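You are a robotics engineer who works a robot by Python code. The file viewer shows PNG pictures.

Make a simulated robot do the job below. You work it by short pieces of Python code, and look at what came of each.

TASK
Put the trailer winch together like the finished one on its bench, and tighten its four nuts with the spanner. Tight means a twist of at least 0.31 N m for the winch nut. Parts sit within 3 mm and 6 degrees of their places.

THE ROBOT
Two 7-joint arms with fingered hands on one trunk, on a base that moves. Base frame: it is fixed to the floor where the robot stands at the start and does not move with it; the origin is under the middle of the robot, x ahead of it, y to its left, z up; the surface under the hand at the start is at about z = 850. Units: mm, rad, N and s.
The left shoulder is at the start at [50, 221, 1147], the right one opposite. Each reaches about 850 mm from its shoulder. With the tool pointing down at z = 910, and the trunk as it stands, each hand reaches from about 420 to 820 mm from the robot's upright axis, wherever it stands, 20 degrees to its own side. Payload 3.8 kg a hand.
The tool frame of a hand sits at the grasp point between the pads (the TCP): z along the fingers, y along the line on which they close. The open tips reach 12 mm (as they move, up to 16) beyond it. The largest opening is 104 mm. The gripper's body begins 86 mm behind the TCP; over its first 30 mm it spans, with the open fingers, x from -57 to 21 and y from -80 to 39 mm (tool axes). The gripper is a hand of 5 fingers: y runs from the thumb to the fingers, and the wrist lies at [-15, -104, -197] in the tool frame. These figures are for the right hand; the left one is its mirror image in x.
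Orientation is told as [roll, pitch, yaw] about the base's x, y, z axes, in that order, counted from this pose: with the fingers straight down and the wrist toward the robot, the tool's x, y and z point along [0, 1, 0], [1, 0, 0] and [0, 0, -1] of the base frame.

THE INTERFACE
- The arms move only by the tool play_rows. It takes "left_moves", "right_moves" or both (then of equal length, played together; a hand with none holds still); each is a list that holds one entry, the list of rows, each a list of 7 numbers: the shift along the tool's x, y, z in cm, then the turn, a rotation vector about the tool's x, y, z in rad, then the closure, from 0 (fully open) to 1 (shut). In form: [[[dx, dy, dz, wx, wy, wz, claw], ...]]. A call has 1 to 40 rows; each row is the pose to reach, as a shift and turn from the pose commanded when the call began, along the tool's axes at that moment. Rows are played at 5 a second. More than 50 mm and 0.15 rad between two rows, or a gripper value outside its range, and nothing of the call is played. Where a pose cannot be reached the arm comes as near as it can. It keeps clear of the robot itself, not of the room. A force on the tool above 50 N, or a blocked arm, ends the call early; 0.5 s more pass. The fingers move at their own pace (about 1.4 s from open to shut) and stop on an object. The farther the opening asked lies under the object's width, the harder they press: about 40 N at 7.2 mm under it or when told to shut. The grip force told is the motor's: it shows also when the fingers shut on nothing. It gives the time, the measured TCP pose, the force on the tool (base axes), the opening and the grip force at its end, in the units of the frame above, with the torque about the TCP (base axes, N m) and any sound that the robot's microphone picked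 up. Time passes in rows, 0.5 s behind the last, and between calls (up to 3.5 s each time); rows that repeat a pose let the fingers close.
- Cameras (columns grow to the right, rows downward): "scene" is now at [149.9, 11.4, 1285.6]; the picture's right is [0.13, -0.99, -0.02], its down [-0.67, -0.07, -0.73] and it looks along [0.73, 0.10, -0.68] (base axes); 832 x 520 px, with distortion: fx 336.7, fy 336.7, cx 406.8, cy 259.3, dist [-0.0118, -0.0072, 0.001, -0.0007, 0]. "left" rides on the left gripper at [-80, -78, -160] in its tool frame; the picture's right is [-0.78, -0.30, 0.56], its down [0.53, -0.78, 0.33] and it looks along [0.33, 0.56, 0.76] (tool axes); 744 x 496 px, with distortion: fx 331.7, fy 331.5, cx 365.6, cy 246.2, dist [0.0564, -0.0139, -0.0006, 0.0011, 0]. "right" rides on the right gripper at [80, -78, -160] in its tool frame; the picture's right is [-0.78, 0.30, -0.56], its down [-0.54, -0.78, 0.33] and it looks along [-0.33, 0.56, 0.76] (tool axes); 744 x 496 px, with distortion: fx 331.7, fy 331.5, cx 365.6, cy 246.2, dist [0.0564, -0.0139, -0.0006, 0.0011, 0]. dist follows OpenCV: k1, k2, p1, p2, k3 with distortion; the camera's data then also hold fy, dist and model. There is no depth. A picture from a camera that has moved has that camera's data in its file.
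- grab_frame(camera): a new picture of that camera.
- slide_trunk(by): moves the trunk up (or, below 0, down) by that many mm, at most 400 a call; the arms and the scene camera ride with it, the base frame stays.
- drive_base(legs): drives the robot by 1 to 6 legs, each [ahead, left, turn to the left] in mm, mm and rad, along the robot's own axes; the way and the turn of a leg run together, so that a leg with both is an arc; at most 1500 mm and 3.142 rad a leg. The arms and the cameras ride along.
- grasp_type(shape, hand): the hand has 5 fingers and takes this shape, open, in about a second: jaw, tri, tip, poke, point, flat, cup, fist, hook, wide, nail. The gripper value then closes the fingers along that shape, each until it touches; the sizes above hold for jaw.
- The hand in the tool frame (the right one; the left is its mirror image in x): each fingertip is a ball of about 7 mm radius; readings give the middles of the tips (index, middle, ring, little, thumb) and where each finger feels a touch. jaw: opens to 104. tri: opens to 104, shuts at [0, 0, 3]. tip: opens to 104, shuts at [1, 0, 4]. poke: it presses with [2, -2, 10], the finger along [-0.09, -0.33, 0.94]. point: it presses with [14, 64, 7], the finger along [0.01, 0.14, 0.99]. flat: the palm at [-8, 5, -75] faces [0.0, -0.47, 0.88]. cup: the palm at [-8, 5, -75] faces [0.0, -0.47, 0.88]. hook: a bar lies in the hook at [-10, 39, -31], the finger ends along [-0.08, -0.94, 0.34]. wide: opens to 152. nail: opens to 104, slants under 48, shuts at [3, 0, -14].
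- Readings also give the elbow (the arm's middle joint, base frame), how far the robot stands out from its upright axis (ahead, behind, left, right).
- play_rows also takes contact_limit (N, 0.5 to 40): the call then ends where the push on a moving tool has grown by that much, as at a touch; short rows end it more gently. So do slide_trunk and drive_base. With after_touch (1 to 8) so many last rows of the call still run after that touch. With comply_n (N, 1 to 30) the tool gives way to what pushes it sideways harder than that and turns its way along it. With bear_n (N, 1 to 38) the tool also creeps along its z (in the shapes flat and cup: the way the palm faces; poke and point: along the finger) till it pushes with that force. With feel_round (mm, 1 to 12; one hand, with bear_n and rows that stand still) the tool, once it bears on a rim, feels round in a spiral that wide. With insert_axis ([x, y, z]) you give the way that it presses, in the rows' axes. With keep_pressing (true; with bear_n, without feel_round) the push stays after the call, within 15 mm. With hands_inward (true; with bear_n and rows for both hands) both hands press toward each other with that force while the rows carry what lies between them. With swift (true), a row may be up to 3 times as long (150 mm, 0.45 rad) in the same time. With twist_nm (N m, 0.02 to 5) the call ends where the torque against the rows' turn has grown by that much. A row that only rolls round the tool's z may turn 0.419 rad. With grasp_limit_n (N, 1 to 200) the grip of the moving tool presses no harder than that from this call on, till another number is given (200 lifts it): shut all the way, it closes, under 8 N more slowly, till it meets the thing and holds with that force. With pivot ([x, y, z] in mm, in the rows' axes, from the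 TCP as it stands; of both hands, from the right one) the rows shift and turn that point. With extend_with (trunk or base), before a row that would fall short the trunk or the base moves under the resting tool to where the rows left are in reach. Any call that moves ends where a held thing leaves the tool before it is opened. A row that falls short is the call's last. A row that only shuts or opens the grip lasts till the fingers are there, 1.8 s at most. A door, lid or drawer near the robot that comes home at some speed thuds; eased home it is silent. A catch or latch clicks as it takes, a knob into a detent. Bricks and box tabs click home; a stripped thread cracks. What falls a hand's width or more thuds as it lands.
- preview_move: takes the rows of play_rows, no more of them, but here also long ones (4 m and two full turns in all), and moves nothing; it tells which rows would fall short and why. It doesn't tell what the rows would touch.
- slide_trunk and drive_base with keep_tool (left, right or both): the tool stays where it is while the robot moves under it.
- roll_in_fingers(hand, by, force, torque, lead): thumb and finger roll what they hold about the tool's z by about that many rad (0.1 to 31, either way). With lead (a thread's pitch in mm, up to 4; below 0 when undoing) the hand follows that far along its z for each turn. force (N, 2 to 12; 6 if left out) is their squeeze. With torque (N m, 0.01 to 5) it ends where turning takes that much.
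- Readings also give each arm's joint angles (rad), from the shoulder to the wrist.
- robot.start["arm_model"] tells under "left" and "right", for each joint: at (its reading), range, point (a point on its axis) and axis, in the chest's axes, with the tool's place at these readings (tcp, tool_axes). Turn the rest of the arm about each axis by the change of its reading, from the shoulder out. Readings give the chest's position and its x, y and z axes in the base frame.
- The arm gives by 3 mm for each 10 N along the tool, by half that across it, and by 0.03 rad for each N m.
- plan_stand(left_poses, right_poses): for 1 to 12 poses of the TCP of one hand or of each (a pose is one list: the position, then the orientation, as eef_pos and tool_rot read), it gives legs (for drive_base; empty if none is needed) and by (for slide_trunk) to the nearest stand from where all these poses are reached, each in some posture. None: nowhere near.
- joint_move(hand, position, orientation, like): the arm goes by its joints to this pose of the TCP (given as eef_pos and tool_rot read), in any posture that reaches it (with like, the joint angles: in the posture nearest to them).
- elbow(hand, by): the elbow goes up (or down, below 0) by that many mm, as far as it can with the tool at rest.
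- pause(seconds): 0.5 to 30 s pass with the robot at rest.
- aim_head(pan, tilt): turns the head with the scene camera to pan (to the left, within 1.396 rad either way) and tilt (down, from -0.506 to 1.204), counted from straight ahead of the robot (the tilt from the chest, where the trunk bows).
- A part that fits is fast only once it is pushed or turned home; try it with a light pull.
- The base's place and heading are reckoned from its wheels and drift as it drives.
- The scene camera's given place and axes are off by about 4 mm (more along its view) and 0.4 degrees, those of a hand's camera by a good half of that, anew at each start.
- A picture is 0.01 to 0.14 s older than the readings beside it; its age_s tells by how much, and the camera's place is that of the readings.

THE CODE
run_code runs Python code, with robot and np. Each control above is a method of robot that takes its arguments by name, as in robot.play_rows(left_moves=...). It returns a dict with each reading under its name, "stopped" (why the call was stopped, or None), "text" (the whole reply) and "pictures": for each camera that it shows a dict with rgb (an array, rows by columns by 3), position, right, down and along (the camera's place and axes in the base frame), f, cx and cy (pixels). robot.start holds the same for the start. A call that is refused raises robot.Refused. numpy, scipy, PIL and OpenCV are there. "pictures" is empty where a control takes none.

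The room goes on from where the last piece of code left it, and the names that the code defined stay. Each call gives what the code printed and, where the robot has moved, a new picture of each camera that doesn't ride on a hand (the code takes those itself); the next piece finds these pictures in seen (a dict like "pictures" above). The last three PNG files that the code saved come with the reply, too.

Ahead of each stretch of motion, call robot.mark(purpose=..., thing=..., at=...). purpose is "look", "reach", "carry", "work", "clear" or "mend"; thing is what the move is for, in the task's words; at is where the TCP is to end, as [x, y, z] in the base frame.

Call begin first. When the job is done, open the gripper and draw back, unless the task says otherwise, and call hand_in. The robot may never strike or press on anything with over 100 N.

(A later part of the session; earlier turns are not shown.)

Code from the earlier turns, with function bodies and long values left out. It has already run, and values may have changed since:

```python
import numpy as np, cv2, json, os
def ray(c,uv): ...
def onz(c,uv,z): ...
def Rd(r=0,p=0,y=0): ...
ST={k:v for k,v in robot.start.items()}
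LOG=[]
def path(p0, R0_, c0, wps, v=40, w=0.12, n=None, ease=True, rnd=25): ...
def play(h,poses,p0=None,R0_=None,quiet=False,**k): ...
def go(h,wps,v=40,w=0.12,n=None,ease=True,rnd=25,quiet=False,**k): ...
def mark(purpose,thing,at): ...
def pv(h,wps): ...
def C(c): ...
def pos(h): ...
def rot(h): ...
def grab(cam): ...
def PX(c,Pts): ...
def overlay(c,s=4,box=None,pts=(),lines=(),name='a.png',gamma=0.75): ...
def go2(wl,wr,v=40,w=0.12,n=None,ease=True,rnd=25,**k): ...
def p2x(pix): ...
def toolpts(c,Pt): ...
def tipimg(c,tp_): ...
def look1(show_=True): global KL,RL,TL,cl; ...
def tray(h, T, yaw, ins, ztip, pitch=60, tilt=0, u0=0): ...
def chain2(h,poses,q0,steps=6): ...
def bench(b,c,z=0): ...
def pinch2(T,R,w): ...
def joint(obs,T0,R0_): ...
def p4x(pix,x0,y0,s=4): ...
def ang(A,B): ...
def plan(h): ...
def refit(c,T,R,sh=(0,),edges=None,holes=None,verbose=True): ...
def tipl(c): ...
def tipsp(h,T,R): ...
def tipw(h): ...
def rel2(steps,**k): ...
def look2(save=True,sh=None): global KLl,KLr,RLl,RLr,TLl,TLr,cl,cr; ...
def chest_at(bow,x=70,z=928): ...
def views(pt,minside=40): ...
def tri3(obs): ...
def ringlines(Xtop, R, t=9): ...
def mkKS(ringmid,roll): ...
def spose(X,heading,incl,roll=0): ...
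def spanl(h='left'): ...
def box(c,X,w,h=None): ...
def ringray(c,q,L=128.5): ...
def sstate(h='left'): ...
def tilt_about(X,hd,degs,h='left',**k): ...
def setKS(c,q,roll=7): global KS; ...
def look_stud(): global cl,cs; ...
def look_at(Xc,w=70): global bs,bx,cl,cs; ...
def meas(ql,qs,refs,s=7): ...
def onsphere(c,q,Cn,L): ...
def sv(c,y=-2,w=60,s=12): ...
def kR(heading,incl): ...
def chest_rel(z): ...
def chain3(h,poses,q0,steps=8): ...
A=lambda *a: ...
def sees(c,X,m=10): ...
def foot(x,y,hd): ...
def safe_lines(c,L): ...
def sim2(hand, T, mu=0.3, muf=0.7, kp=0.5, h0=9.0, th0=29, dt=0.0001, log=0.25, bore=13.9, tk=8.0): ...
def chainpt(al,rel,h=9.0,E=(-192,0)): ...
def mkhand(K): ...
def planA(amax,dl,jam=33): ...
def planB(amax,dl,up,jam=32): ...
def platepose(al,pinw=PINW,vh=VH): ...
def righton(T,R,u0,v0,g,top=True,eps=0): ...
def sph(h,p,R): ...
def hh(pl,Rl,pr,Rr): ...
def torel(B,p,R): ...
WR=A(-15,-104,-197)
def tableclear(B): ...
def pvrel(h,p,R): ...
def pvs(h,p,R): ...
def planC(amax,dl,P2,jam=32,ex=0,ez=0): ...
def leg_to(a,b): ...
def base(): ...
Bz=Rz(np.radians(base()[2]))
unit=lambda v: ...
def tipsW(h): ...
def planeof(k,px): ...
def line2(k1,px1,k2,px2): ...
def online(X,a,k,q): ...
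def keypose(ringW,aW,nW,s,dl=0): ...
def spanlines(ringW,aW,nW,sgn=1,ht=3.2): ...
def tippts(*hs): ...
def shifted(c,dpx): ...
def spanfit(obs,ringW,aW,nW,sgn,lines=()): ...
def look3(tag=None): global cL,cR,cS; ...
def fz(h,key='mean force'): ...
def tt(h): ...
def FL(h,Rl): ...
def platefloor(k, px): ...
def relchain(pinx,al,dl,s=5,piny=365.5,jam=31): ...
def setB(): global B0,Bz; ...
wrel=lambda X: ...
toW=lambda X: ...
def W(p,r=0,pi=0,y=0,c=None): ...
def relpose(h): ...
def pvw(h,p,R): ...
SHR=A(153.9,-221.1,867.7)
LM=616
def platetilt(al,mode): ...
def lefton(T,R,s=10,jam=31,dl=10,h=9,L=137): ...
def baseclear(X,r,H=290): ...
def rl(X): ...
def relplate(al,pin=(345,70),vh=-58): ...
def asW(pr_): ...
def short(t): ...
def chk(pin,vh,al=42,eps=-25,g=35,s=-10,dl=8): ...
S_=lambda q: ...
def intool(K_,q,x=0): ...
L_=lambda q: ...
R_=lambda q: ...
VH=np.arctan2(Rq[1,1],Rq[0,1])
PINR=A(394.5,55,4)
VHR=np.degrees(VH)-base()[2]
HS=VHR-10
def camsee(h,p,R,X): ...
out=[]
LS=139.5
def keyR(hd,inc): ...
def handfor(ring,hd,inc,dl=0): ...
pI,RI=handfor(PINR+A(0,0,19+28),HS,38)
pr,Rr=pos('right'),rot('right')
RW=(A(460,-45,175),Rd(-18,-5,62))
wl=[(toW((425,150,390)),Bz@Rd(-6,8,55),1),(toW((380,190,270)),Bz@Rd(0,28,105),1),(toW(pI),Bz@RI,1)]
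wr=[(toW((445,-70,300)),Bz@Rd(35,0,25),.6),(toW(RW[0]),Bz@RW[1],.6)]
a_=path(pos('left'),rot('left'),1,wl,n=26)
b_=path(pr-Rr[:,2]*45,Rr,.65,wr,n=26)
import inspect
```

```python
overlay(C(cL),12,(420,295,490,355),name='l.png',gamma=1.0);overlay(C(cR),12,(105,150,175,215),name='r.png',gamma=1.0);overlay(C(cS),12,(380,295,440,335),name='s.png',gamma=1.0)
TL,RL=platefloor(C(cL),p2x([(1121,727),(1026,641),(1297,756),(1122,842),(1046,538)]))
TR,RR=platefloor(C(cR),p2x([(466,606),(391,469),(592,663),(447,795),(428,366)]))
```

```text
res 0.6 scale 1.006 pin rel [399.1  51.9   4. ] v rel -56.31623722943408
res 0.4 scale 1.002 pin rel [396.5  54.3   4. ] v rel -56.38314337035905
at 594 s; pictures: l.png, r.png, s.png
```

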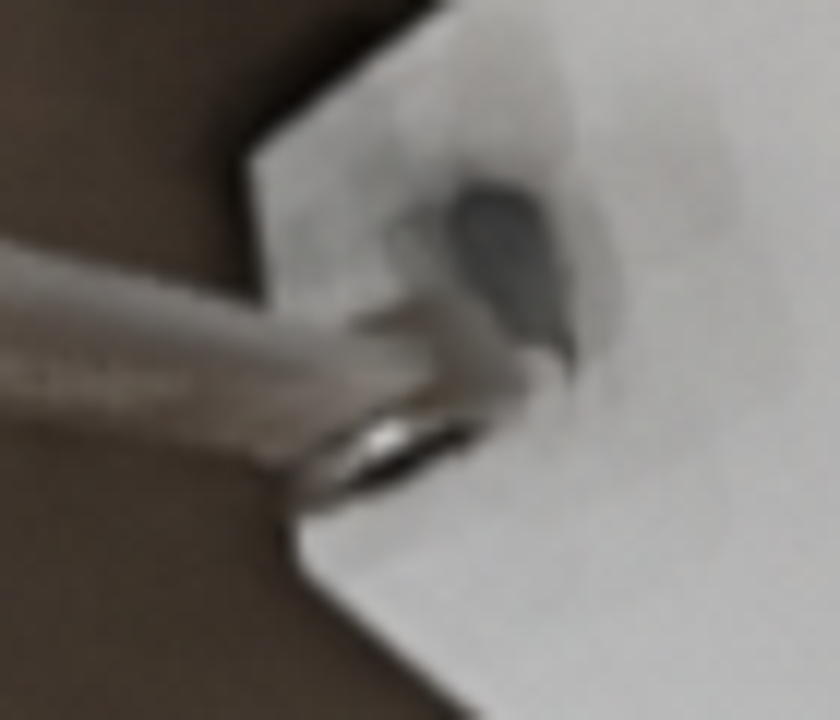

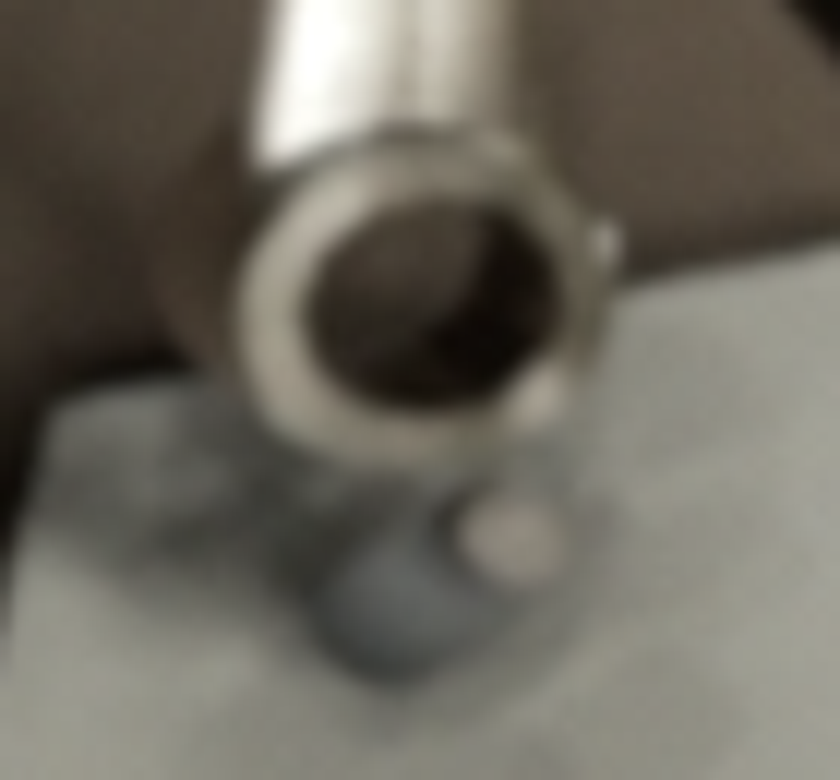

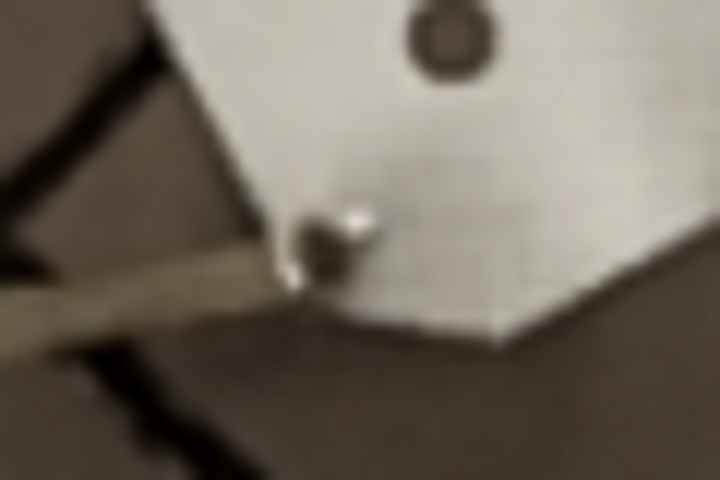

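```python
qr=p4x([(428,303),(513,537)],105,150,12); ql=p4x([(400,450),(535,385)],420,295,12)
kL=dict(C(cL)); kRr=dict(C(cR))
# express both cams in the plate's frame
def inplate(k,T,R,q):
    o,d=ray(k,q); return (o-T)@R, d@R
def tri_p(obs):
    M=np.zeros((3,3));b=np.zeros(3);Ls=[]
    for o,d in obs:
        d=d/np.linalg.norm(d); m=np.eye(3)-np.outer(d,d); M+=m;b+=m@o;Ls.append((m,o))
    X=np.linalg.solve(M,b); return X,[round(float(np.linalg.norm(m@(X-o))),1) for m,o in Ls]
for i in (0,1):
    print(tri_p([inplate(kL,TL,RL,ql[i]),inplate(kRr,TR,RR,qr[i])]))
for k,T,R,q in((kL,TL,RL,ql[1]),(kRr,TR,RR,qr[1])):
    print((onz(k,q,23)-T)@R)
ringN=pos('left')+rot('left')@A(0,-1.3,3+LS); print('nominal ring rel',wrel(ringN), (ringN-TL)@RL,(ringN-TR)@RR)
print(PX(kL,np.array([ringN])),ql,PX(kRr,np.array([ringN])),qr)
```

```text
(array([  35.86, -122.72,   35.98]), [0.4, 0.4])
(array([  30.64, -110.99,   21.33]), [0.1, 0.1])
[  31.63 -109.53   19.  ]
[  29.34 -111.34   19.  ]
nominal ring rel [392.29  54.31  49.79] [  35.33 -117.76   45.79] [  34.48 -114.33   45.79]
[[459.05 342.32]] [(452.875, 332.0416666666667), (464.125, 326.625)] [[153.99 180.86]] [(140.20833333333334, 174.79166666666666), (147.29166666666666, 194.29166666666666)]
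at 594 s; pictures: none, as the robot has not moved
```

```python
ringT=TL+RL@A(35.86,-122.72,35.98)
print('ring top in left tool',(ringT-pos('left'))@rot('left'))
ringT2=TR+RR@A(35.86,-122.72,35.98)
print('ring top in left tool (right cam frame)',(ringT2-pos('left'))@rot('left'))
overlay(C(cL),6,(340,270,490,370),name='l.png',gamma=0.7);overlay(C(cR),5,(90,0,230,220),name='r.png',gamma=1.0)
```

```text
ring top in left tool [  1.31   9.38 144.81]
ring top in left tool (right cam frame) [  2.71  11.39 142.26]
at 594 s; pictures: l.png, r.png
```

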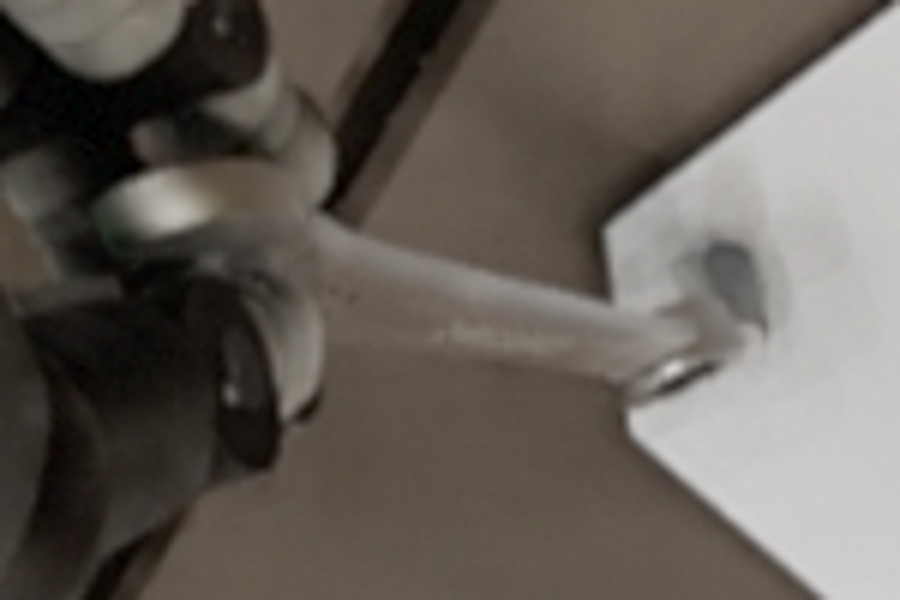

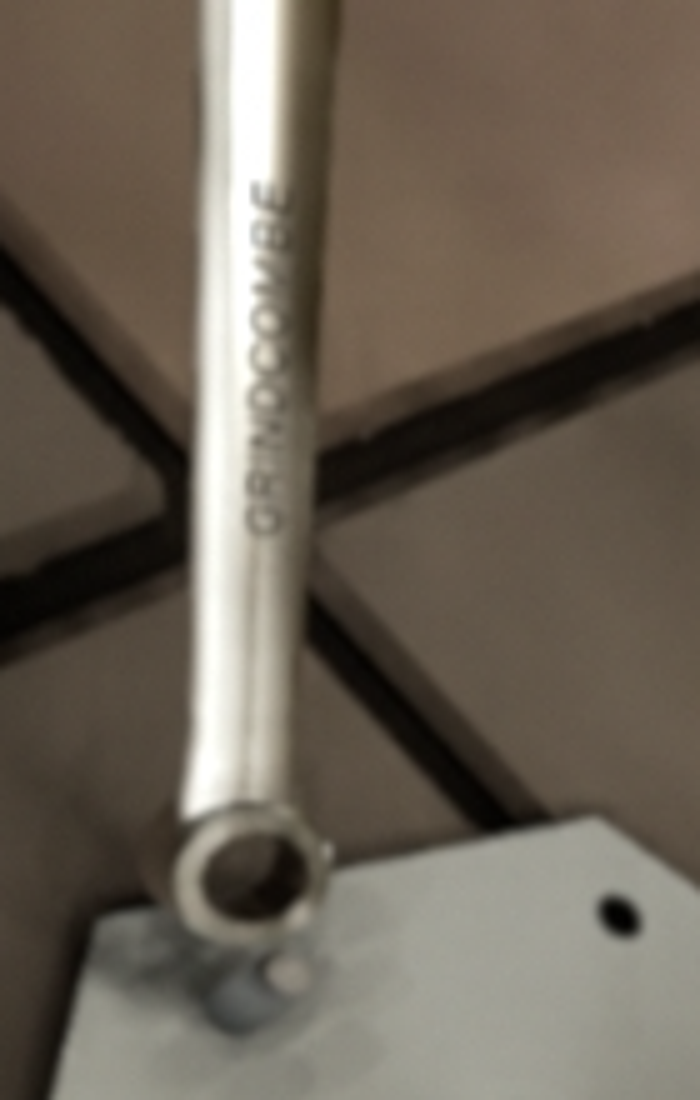

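```python
d=RR@A(-4.1,18.2,0)
p=pos('left')
mark('mend','top plate',p+d+A(0,0,0))
go('left',[(p+d*0.4+A(0,0,5),None,None),(p+d+A(0,0,3),None,None)],v=7,rnd=4)
look3()
overlay(C(cL),12,(420,295,490,355),name='l.png',gamma=1.0);overlay(C(cR),12,(115,160,185,225),name='r.png',gamma=1.0);overlay(C(cL),2,None,name='s.png')
print(tt('left'))
```

```text
left t 594.8 pos [-72.1, 770.0, 138.5] rot [ 0.5 51.8 70.4] F [0.3, -0.6, -0.7] T [0.05, 0.02, 0.02] w 0.5 g 11.0 stopped None
   | left_touch: [[-8.9, 2.2, 3.8], [8.6, 1.0, 3.3], -, -, [-0.3, -4.0, 2.1]]
   | left joints allow a turn about the tool's z of: [0.873, -1.222]
[-8.9, 2.2, 3.8] [8.6, 1.0, 3.3] [-0.3, -4.0, 2.1]
at 595 s; pictures: scene, l.png, r.png, s.png
```

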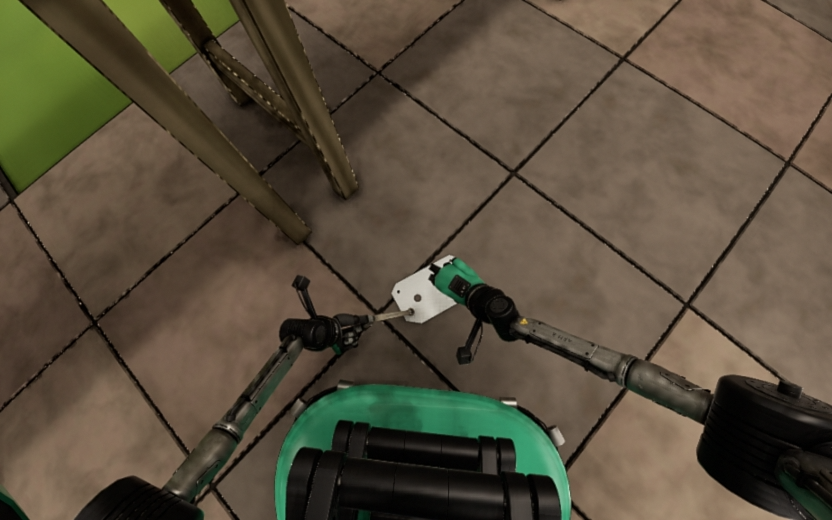

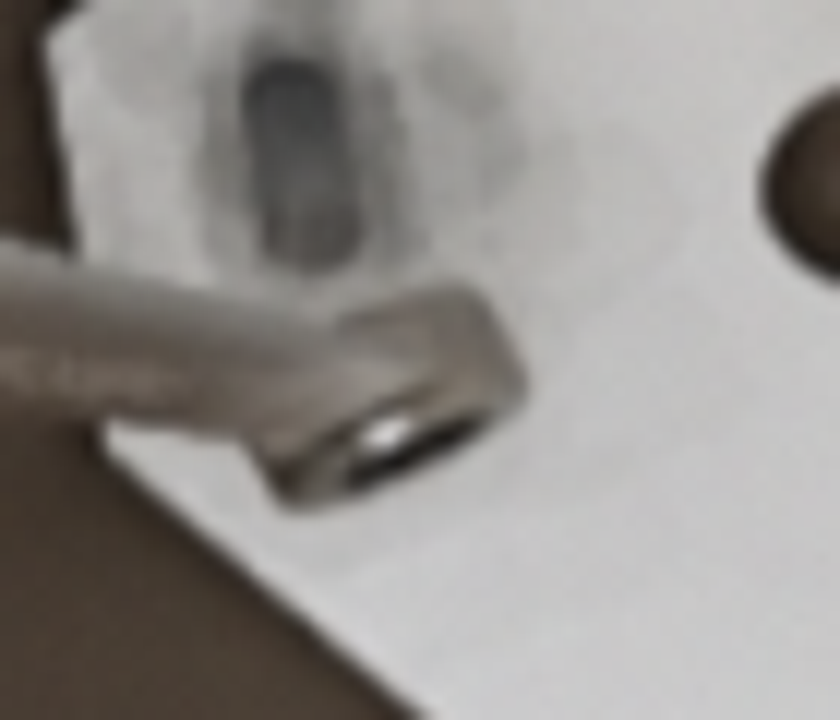

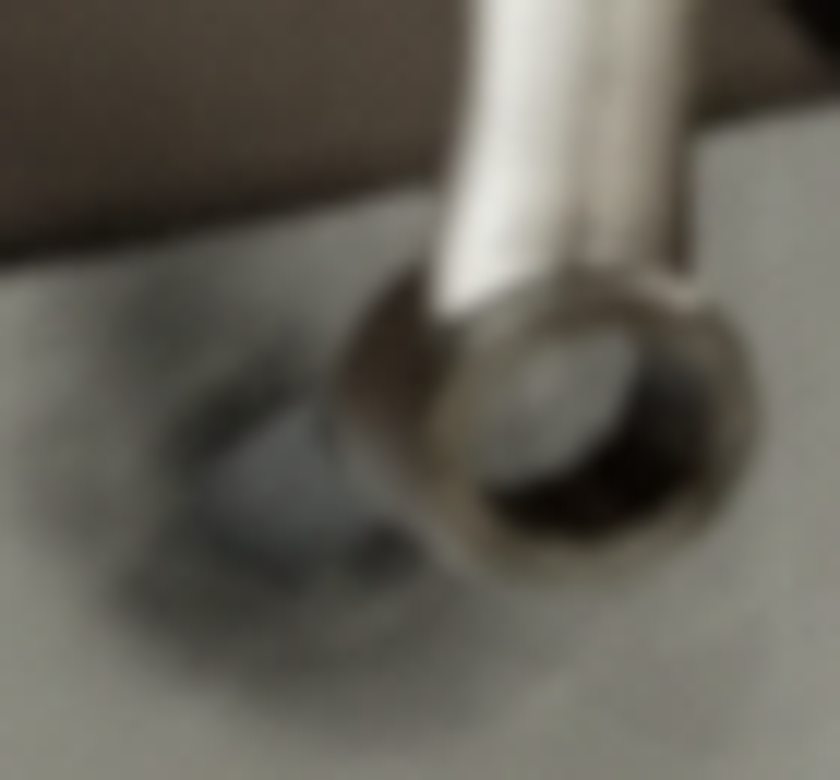

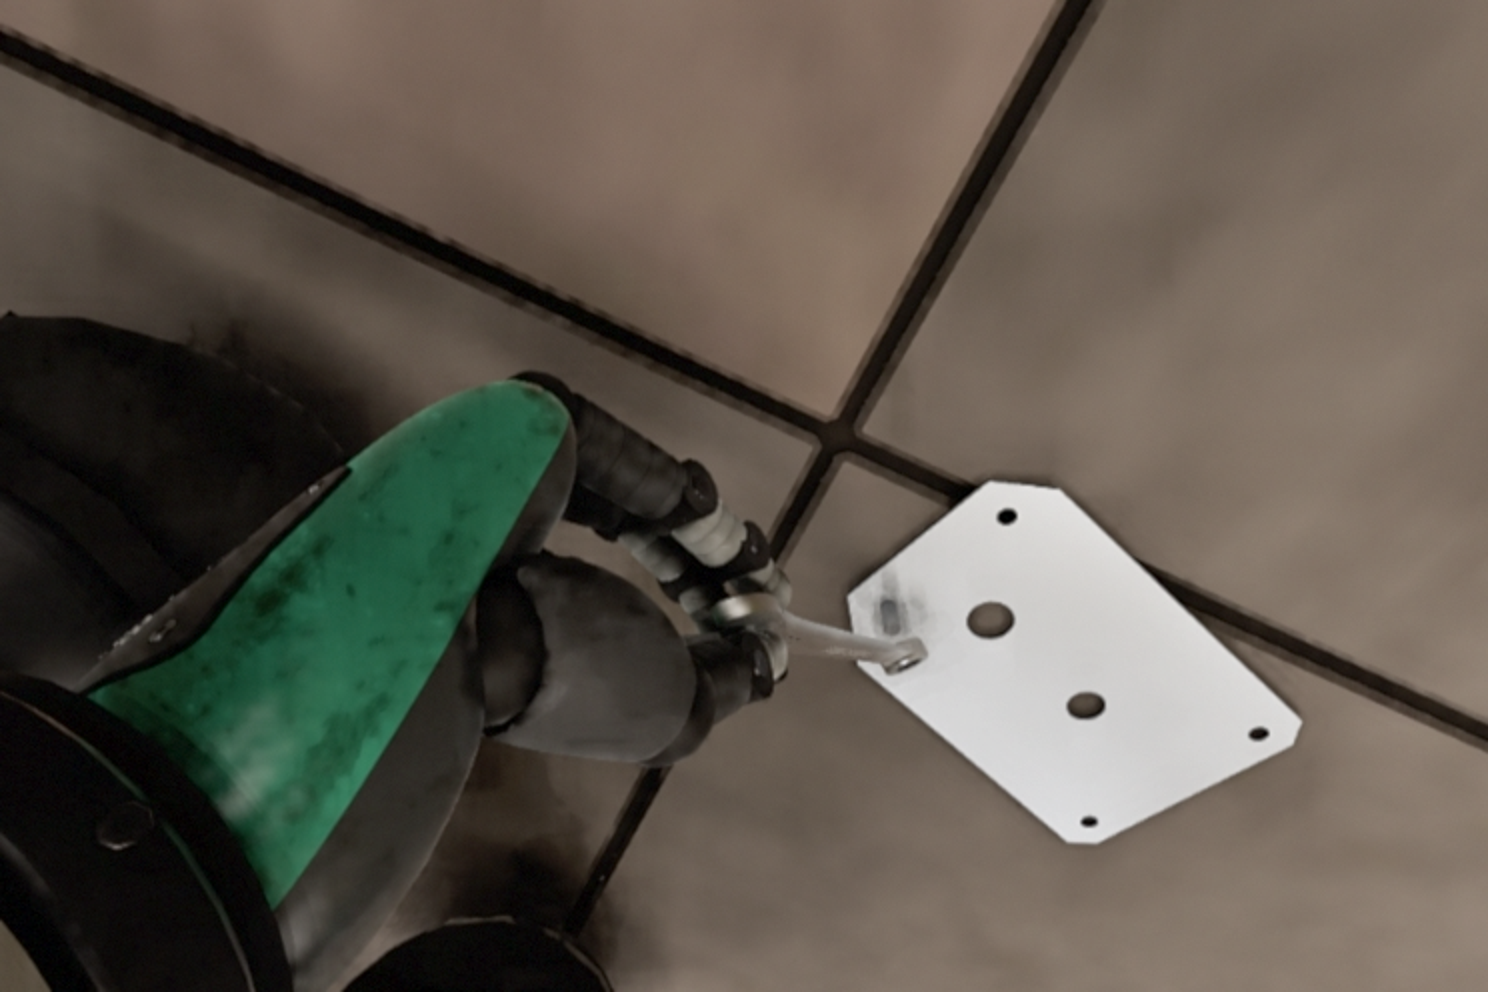

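```python
TL,RL=platefloor(C(cL),p2x([(1086,705),(991,619),(1258,734),(1089,821),(1007,516)]))
kL=dict(C(cL)); kRr=dict(C(cR))
qr=p4x([(592,427)],115,160,12)+[(147.3,194.3)]; ql=p4x([(398,452),(312,232)],420,295,12)
for i in (0,1):
    print(tri_p([inplate(kL,TL,RL,ql[i]),inplate(kRr,TR,RR,qr[i])]))
print(ST['left_elbow'] if 'left_elbow' in ST else '', relpose('left'))
```

```text
res 0.5 scale 1.004 pin rel [398.4  52.3   4. ] v rel -56.43054108262521
(array([  30.6 , -104.66,   40.56]), [0.4, 0.4])
(array([  30.08, -111.6 ,   20.2 ]), [0.3, 0.3])
[-185.0, 1045.6, 583.3] (array([361.3, 146.2, 138.5]), array([  0.5,  51.8, 114.2]))
at 595 s; pictures: none, as the robot has not moved
```

```python
R0=rot('left').copy(); G=pos('left')+R0@A(0,-1.3,3)
ringC=TL+RL@A(30.1,-107.4,37.7); PINT=TL+RL@A(30.3,-111.4,0)
d=ringC-G; Lr=np.linalg.norm(d); hd=unit(A(d[0],d[1],0)); print(Lr,np.degrees(np.arcsin(-d[2]/Lr)),np.degrees(np.arctan2(hd[1],hd[0]))+43.83)
def tcp_for(off,z,inc):
    i=np.radians(inc); rc=A(PINT[0],PINT[1],z)+hd*off
    return rc-Lr*(hd*np.cos(i)-A(0,0,np.sin(i)))-R0@A(0,-1.3,3)
inc0=np.degrees(np.arcsin(-d[2]/Lr))
wps=[(tcp_for(3.3,22.5,inc0),None,None),(tcp_for(2.3,21.5,38),None,None),(tcp_for(1,20,33),None,None)]
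print([wrel(w[0]).round(1) for w in wps])
print(short(pv('left',[(w[0],R0) for w in wps]+[(tcp_for(0,12.5,26),R0)])))
```

```text
140.15326257908768 43.213843990761326 -67.48981724080916
[array([360.2, 146.3, 119.3]), array([356.7, 154.9, 108.6]), array([353.5, 162.7,  97.2])]
every row is in reach
at 595 s; pictures: scene
```

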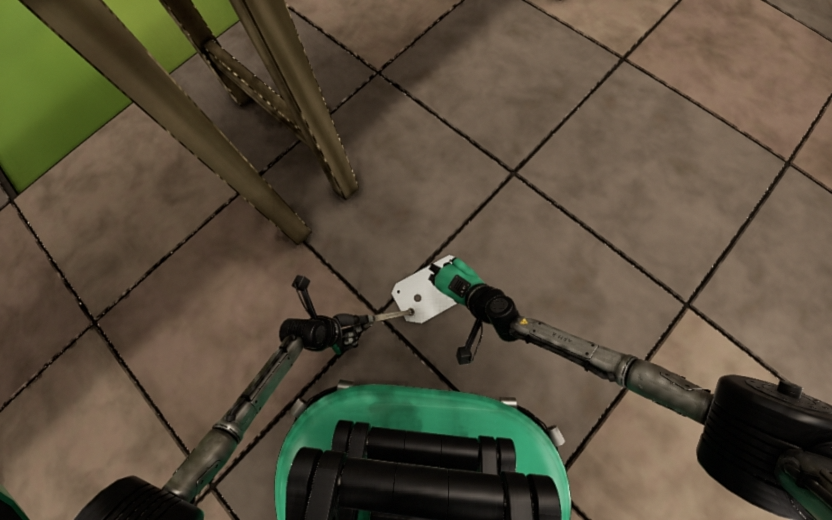

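```python
mark('mend','top plate',wps[1][0])
go('left',wps[:2],v=4,rnd=2,contact_limit=4)
def lk():
    look3()
    X=A(PINT[0],PINT[1],20)
    overlay(C(cL),10,box(C(cL),X,90,70),name='l.png',gamma=1.0);overlay(C(cR),10,box(C(cR),X,90,70),name='r.png',gamma=1.0);overlay(C(cL),4,(300,240,520,400),name='s.png')
    print(tt('left'),relpose('left'))
lk()
```

```text
left t 597.3 pos [-70.2, 779.9, 108.9] rot [ 0.5 51.8 70.4] F [0.4, -0.6, -0.2] T [0.02, -0.02, -0.03] w 0.5 g 11.1 stopped None
   | left_touch: [[-9.2, 0.9, 3.0], [7.7, 1.9, 4.5], -, -, [-1.1, -4.2, 3.2]]
   | left joints allow a turn about the tool's z of: [0.698, -0.873]
[-9.2, 0.9, 3.0] [7.7, 1.9, 4.5] [-1.1, -4.2, 3.2] (array([355.9, 154.6, 108.9]), array([  0.5,  51.8, 114.2]))
at 597 s; pictures: scene, l.png, r.png, s.png
```

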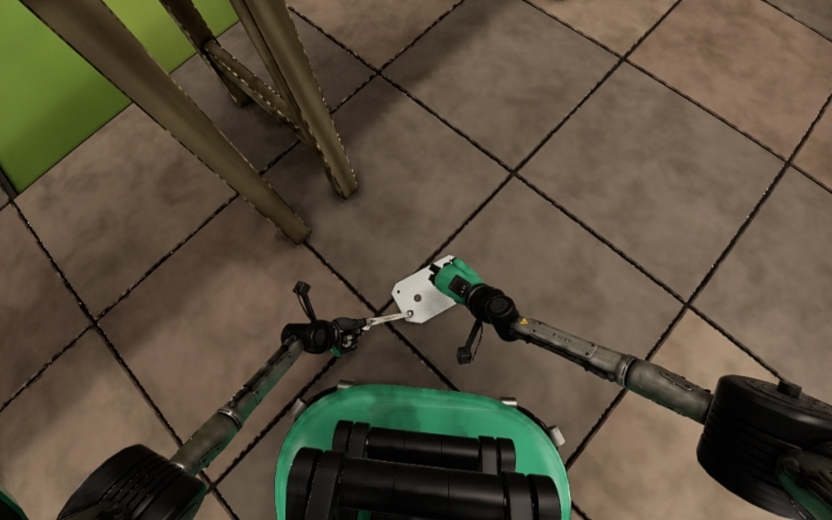

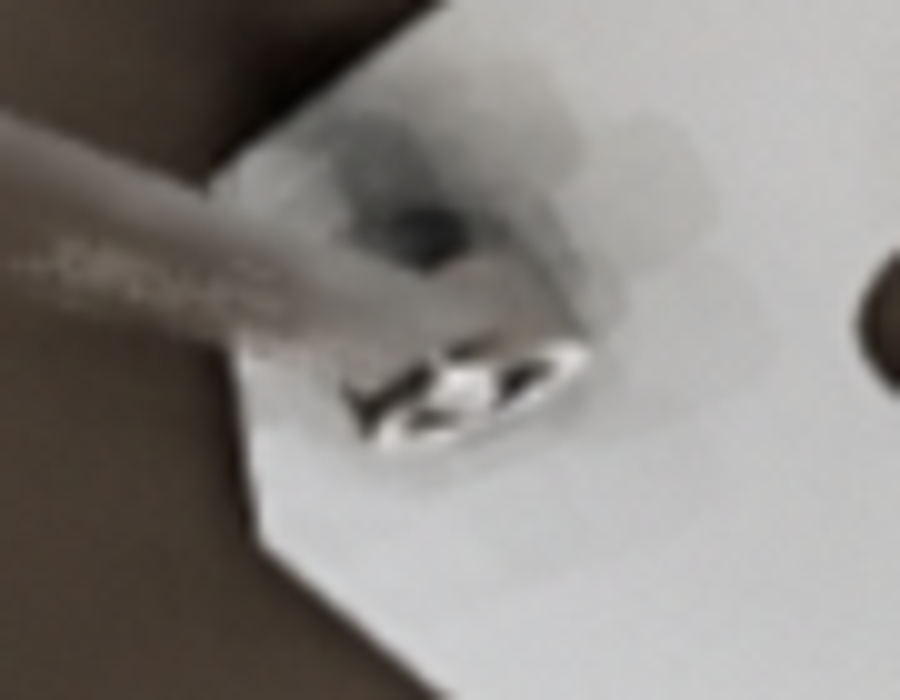

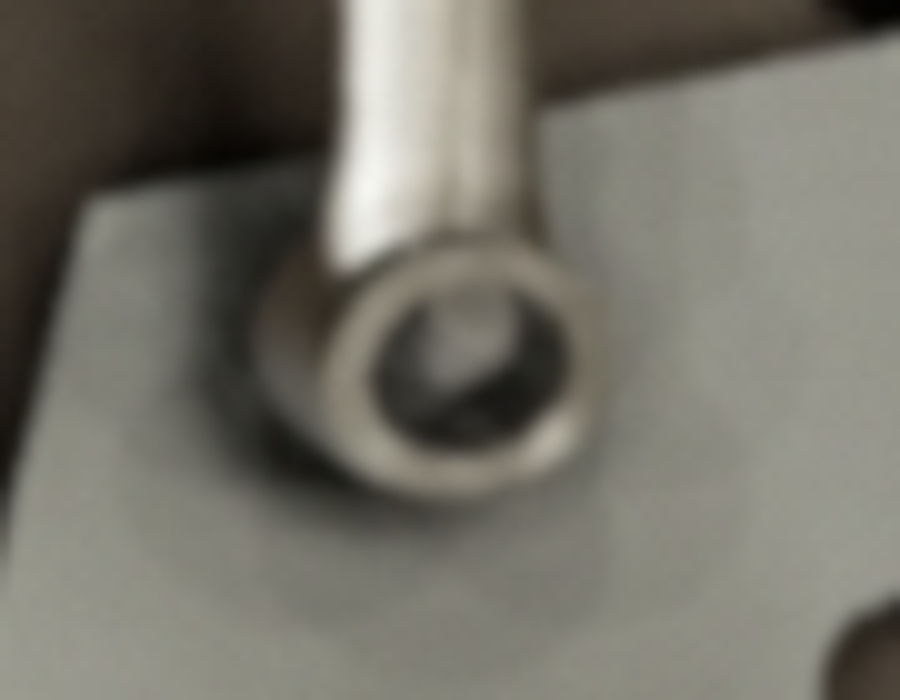

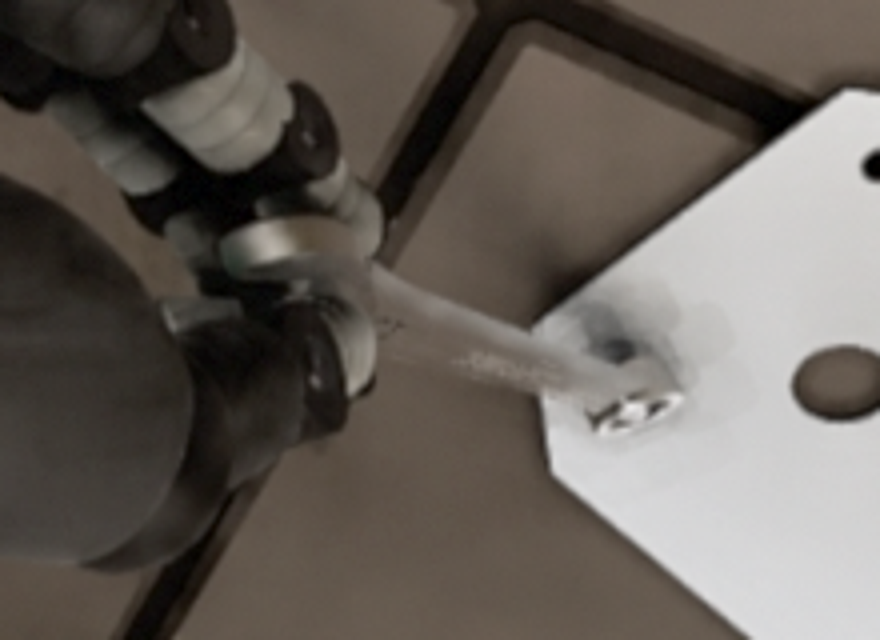

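```python
wps=[(tcp_for(1,20,33),None,None),(tcp_for(0.3,16,28),None,None),(tcp_for(0,12.5,26),None,None)]
mark('mend','top plate',wps[-1][0])
go('left',wps,v=5,rnd=2,contact_limit=5)
lk()
```

```text
left t 599.6 pos [-63.1, 797.4, 75.6] rot [ 0.4 52.  70.5] F [2.0, 3.9, 1.7] T [-0.04, 0.03, 0.0] w 1.5 g 10.8 stopped None
   | left_touch: [[-9.2, 3.1, 3.0], [6.8, 3.2, 2.5], -, -, [-1.1, -2.5, 3.9]]
   | left joints allow a turn about the tool's z of: [0.349, -0.349]
[-9.2, 3.1, 3.0] [6.8, 3.2, 2.5] [-1.1, -2.5, 3.9] (array([348.9, 172.2,  75.6]), array([  0.4,  52. , 114.4]))
at 600 s; pictures: scene, l.png, r.png, s.png
```

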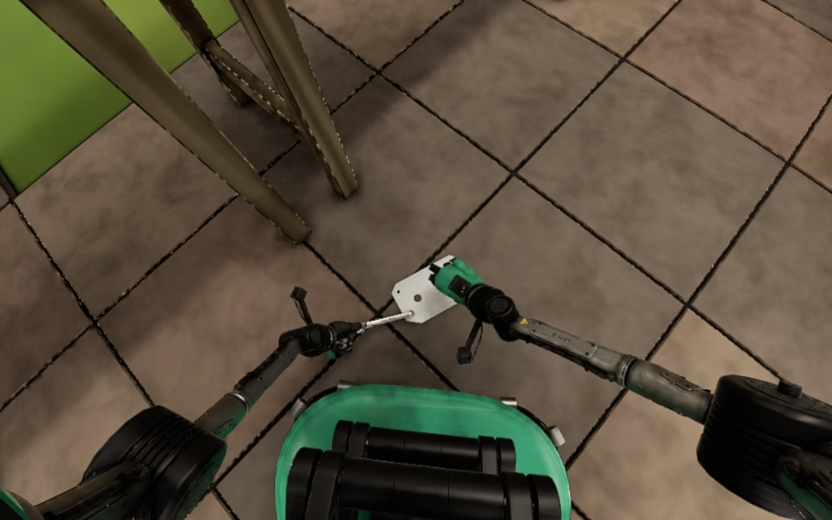

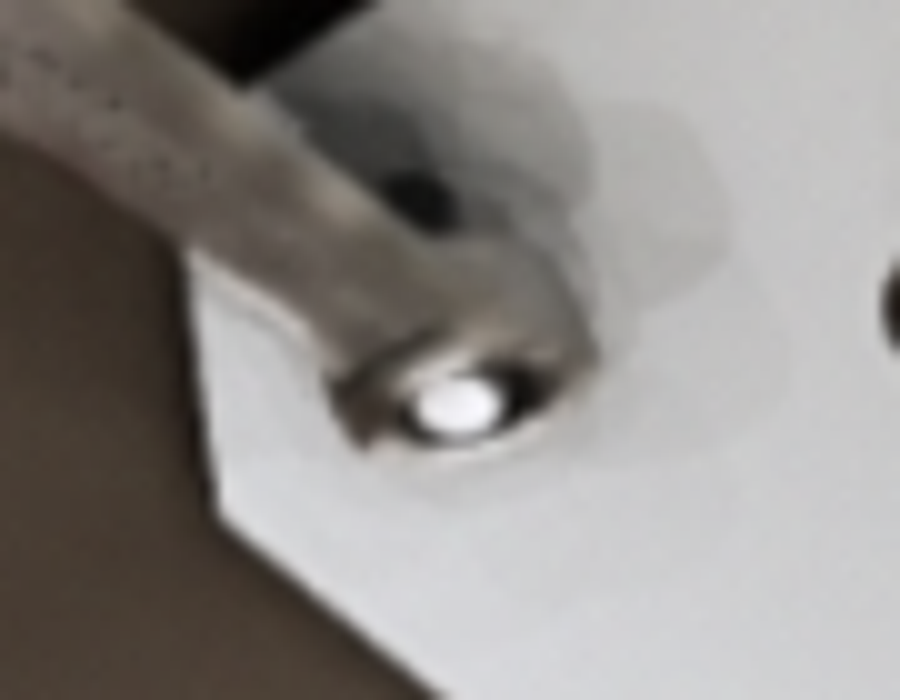

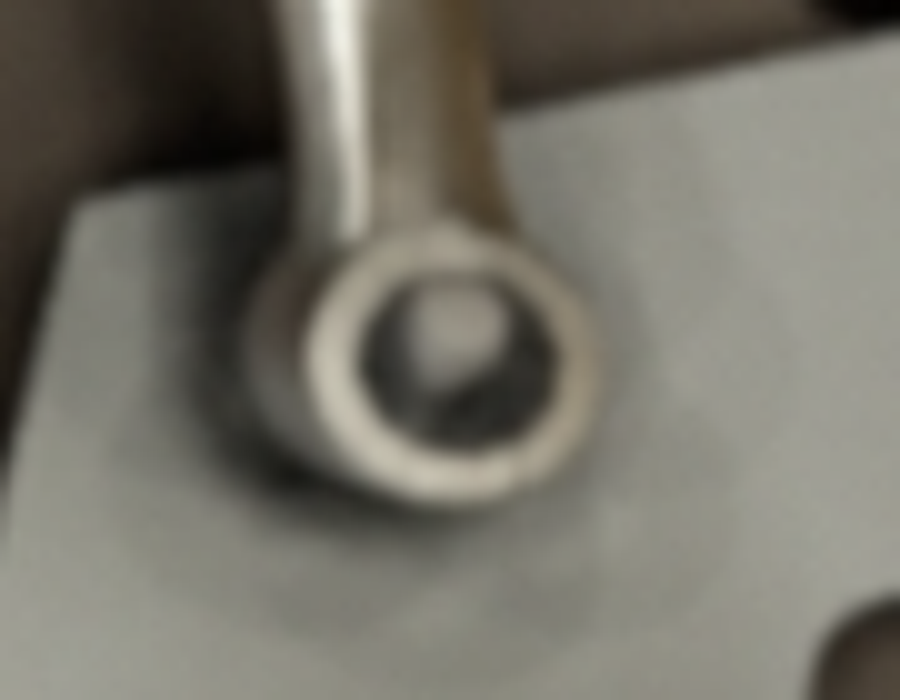

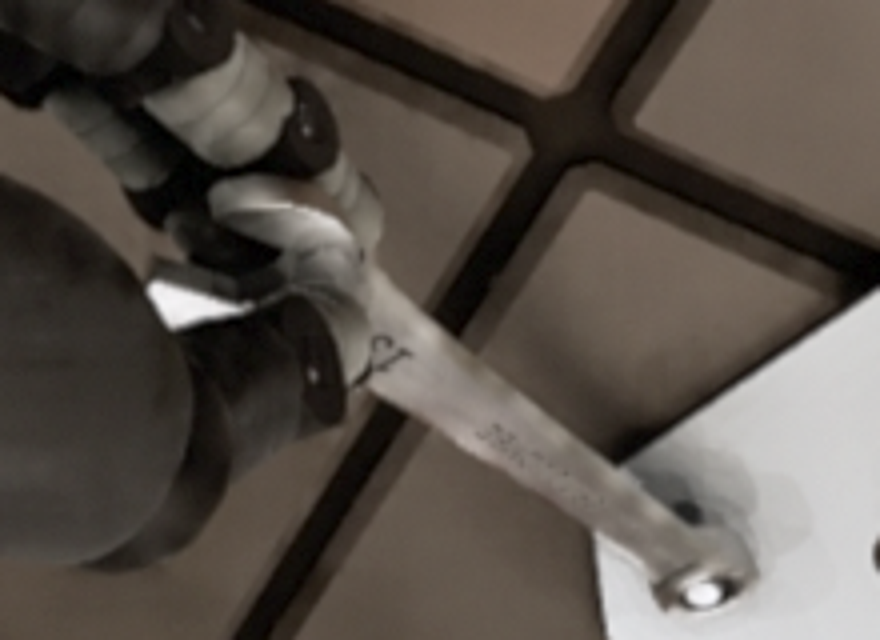

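```python
def Fax():
    F=np.array(LOG[-1].get('left_mean force',LOG[-1]['left_wrist_force'])); return np.round([F@hd,F@np.cross(A(0,0,1),hd),F[2]],1)
p=pos('left'); mark('mend','top plate',p-hd*4.5)
play('left',[(p-hd*2.5,R0,1),(p-hd*4.5,R0,1),(p-hd*4.5,R0,1),(p-hd*4.5,R0,1),(p-hd*4.5,R0,1)])
print(Fax()); lk()
```

```text
left t 600.7 pos [-62.6, 798.7, 75.4] rot [ 0.5 52.  70.5] F [-0.8, -2.8, -0.6] T [0.02, -0.02, 0.02] w 1.4 g 11.1 stopped None
   | left_mean force: [-0.7, -2.03, -0.15]
   | left_touch: [[-8.6, 2.9, 2.4], [6.3, 2.9, 3.2], -, -, [-0.9, -3.0, 4.4]]
   | right_mean force: [0.0, 0.01, 0.07]
   | left joints allow a turn about the tool's z of: [0.349, -0.349]
[ 2.1  0.1 -0.2]
[-8.6, 2.9, 2.4] [6.3, 2.9, 3.2] [-0.9, -3.0, 4.4] (array([348.3, 173.5,  75.4]), array([  0.5,  52. , 114.4]))
at 601 s; pictures: scene, l.png, r.png, s.png
```

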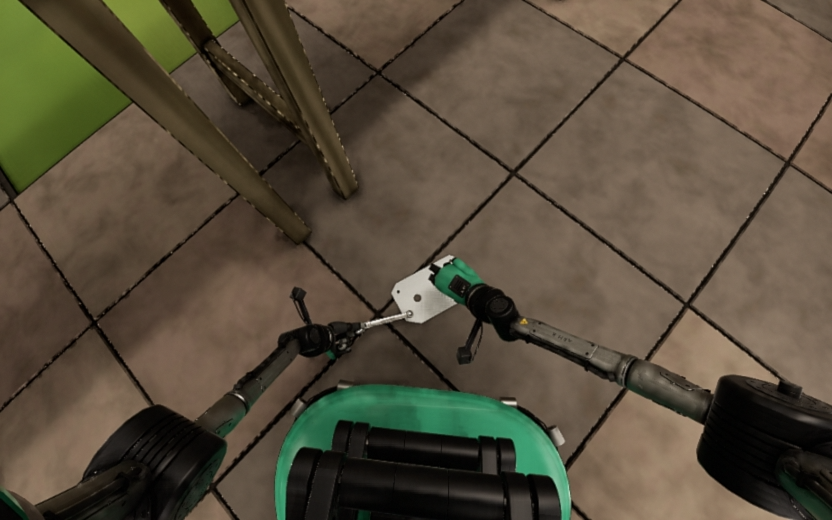

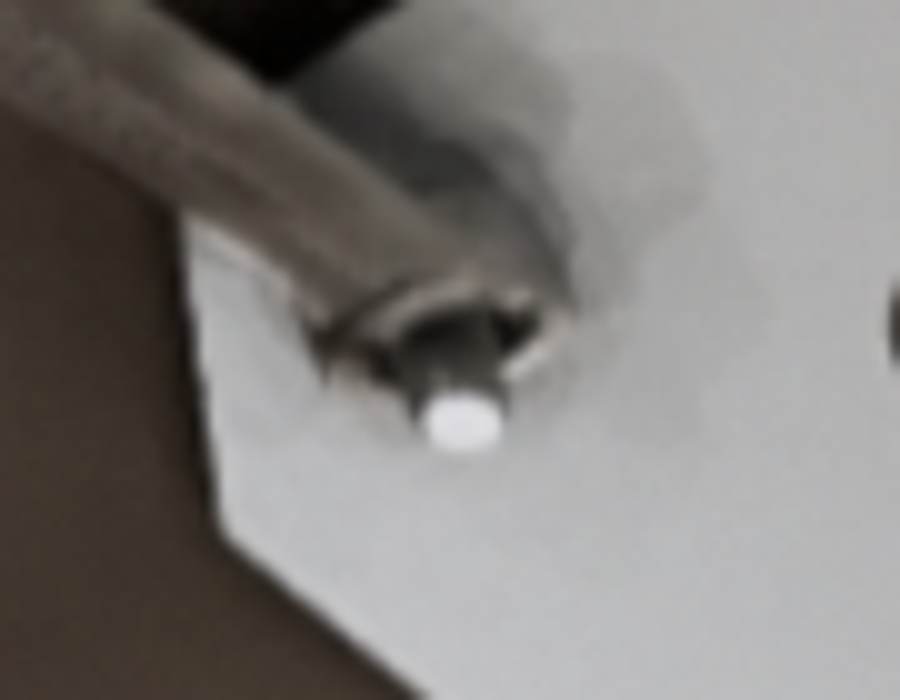

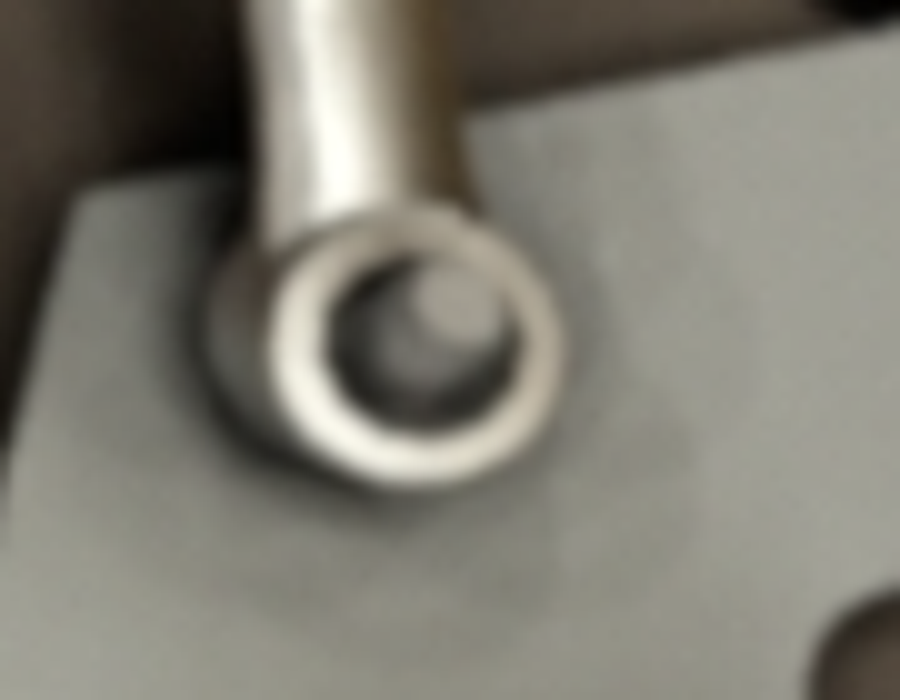

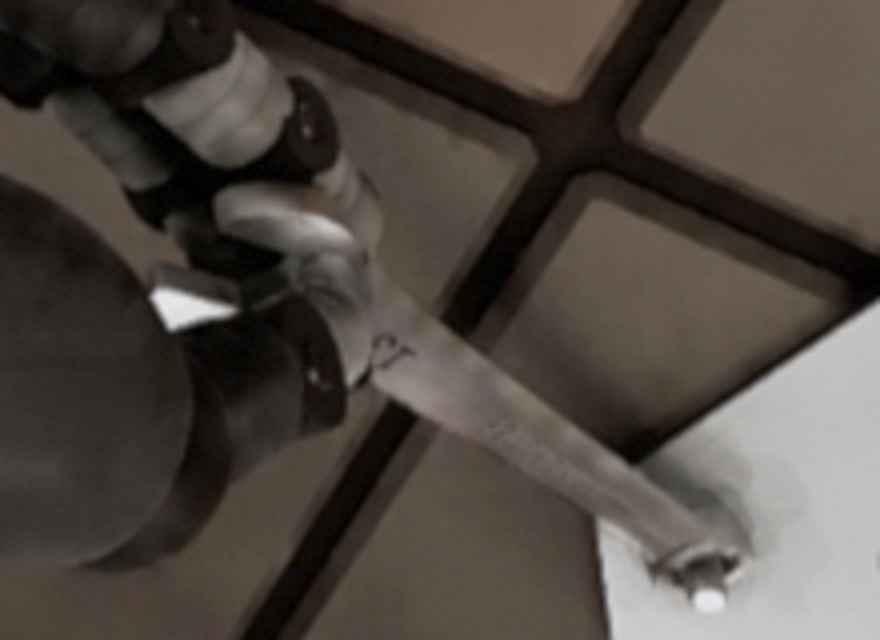

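```python
X=A(PINT[0],PINT[1],20); bl=box(C(cL),X,90,70); br=box(C(cR),X,90,70)
ql=p4x([(440,337),(463,423)],bl[0],bl[1],10); qr=p4x([(420,345),(456,305)],br[0],br[1],10)
overlay(C(cL),2,None,name='l.png');overlay(C(cR),2,None,name='r.png')
kL=dict(C(cL)); kRr=dict(C(cR))
for i in (0,1): X,e=tri3([(kL,ql[i]),(kRr,qr[i])]); print(wrel(X).round(1),e)
```

```text
[398.1  53.   18. ] [0.5, 0.5]
[397.8  53.2  26.7] [1.0, 1.0]
at 601 s; pictures: l.png, r.png
```

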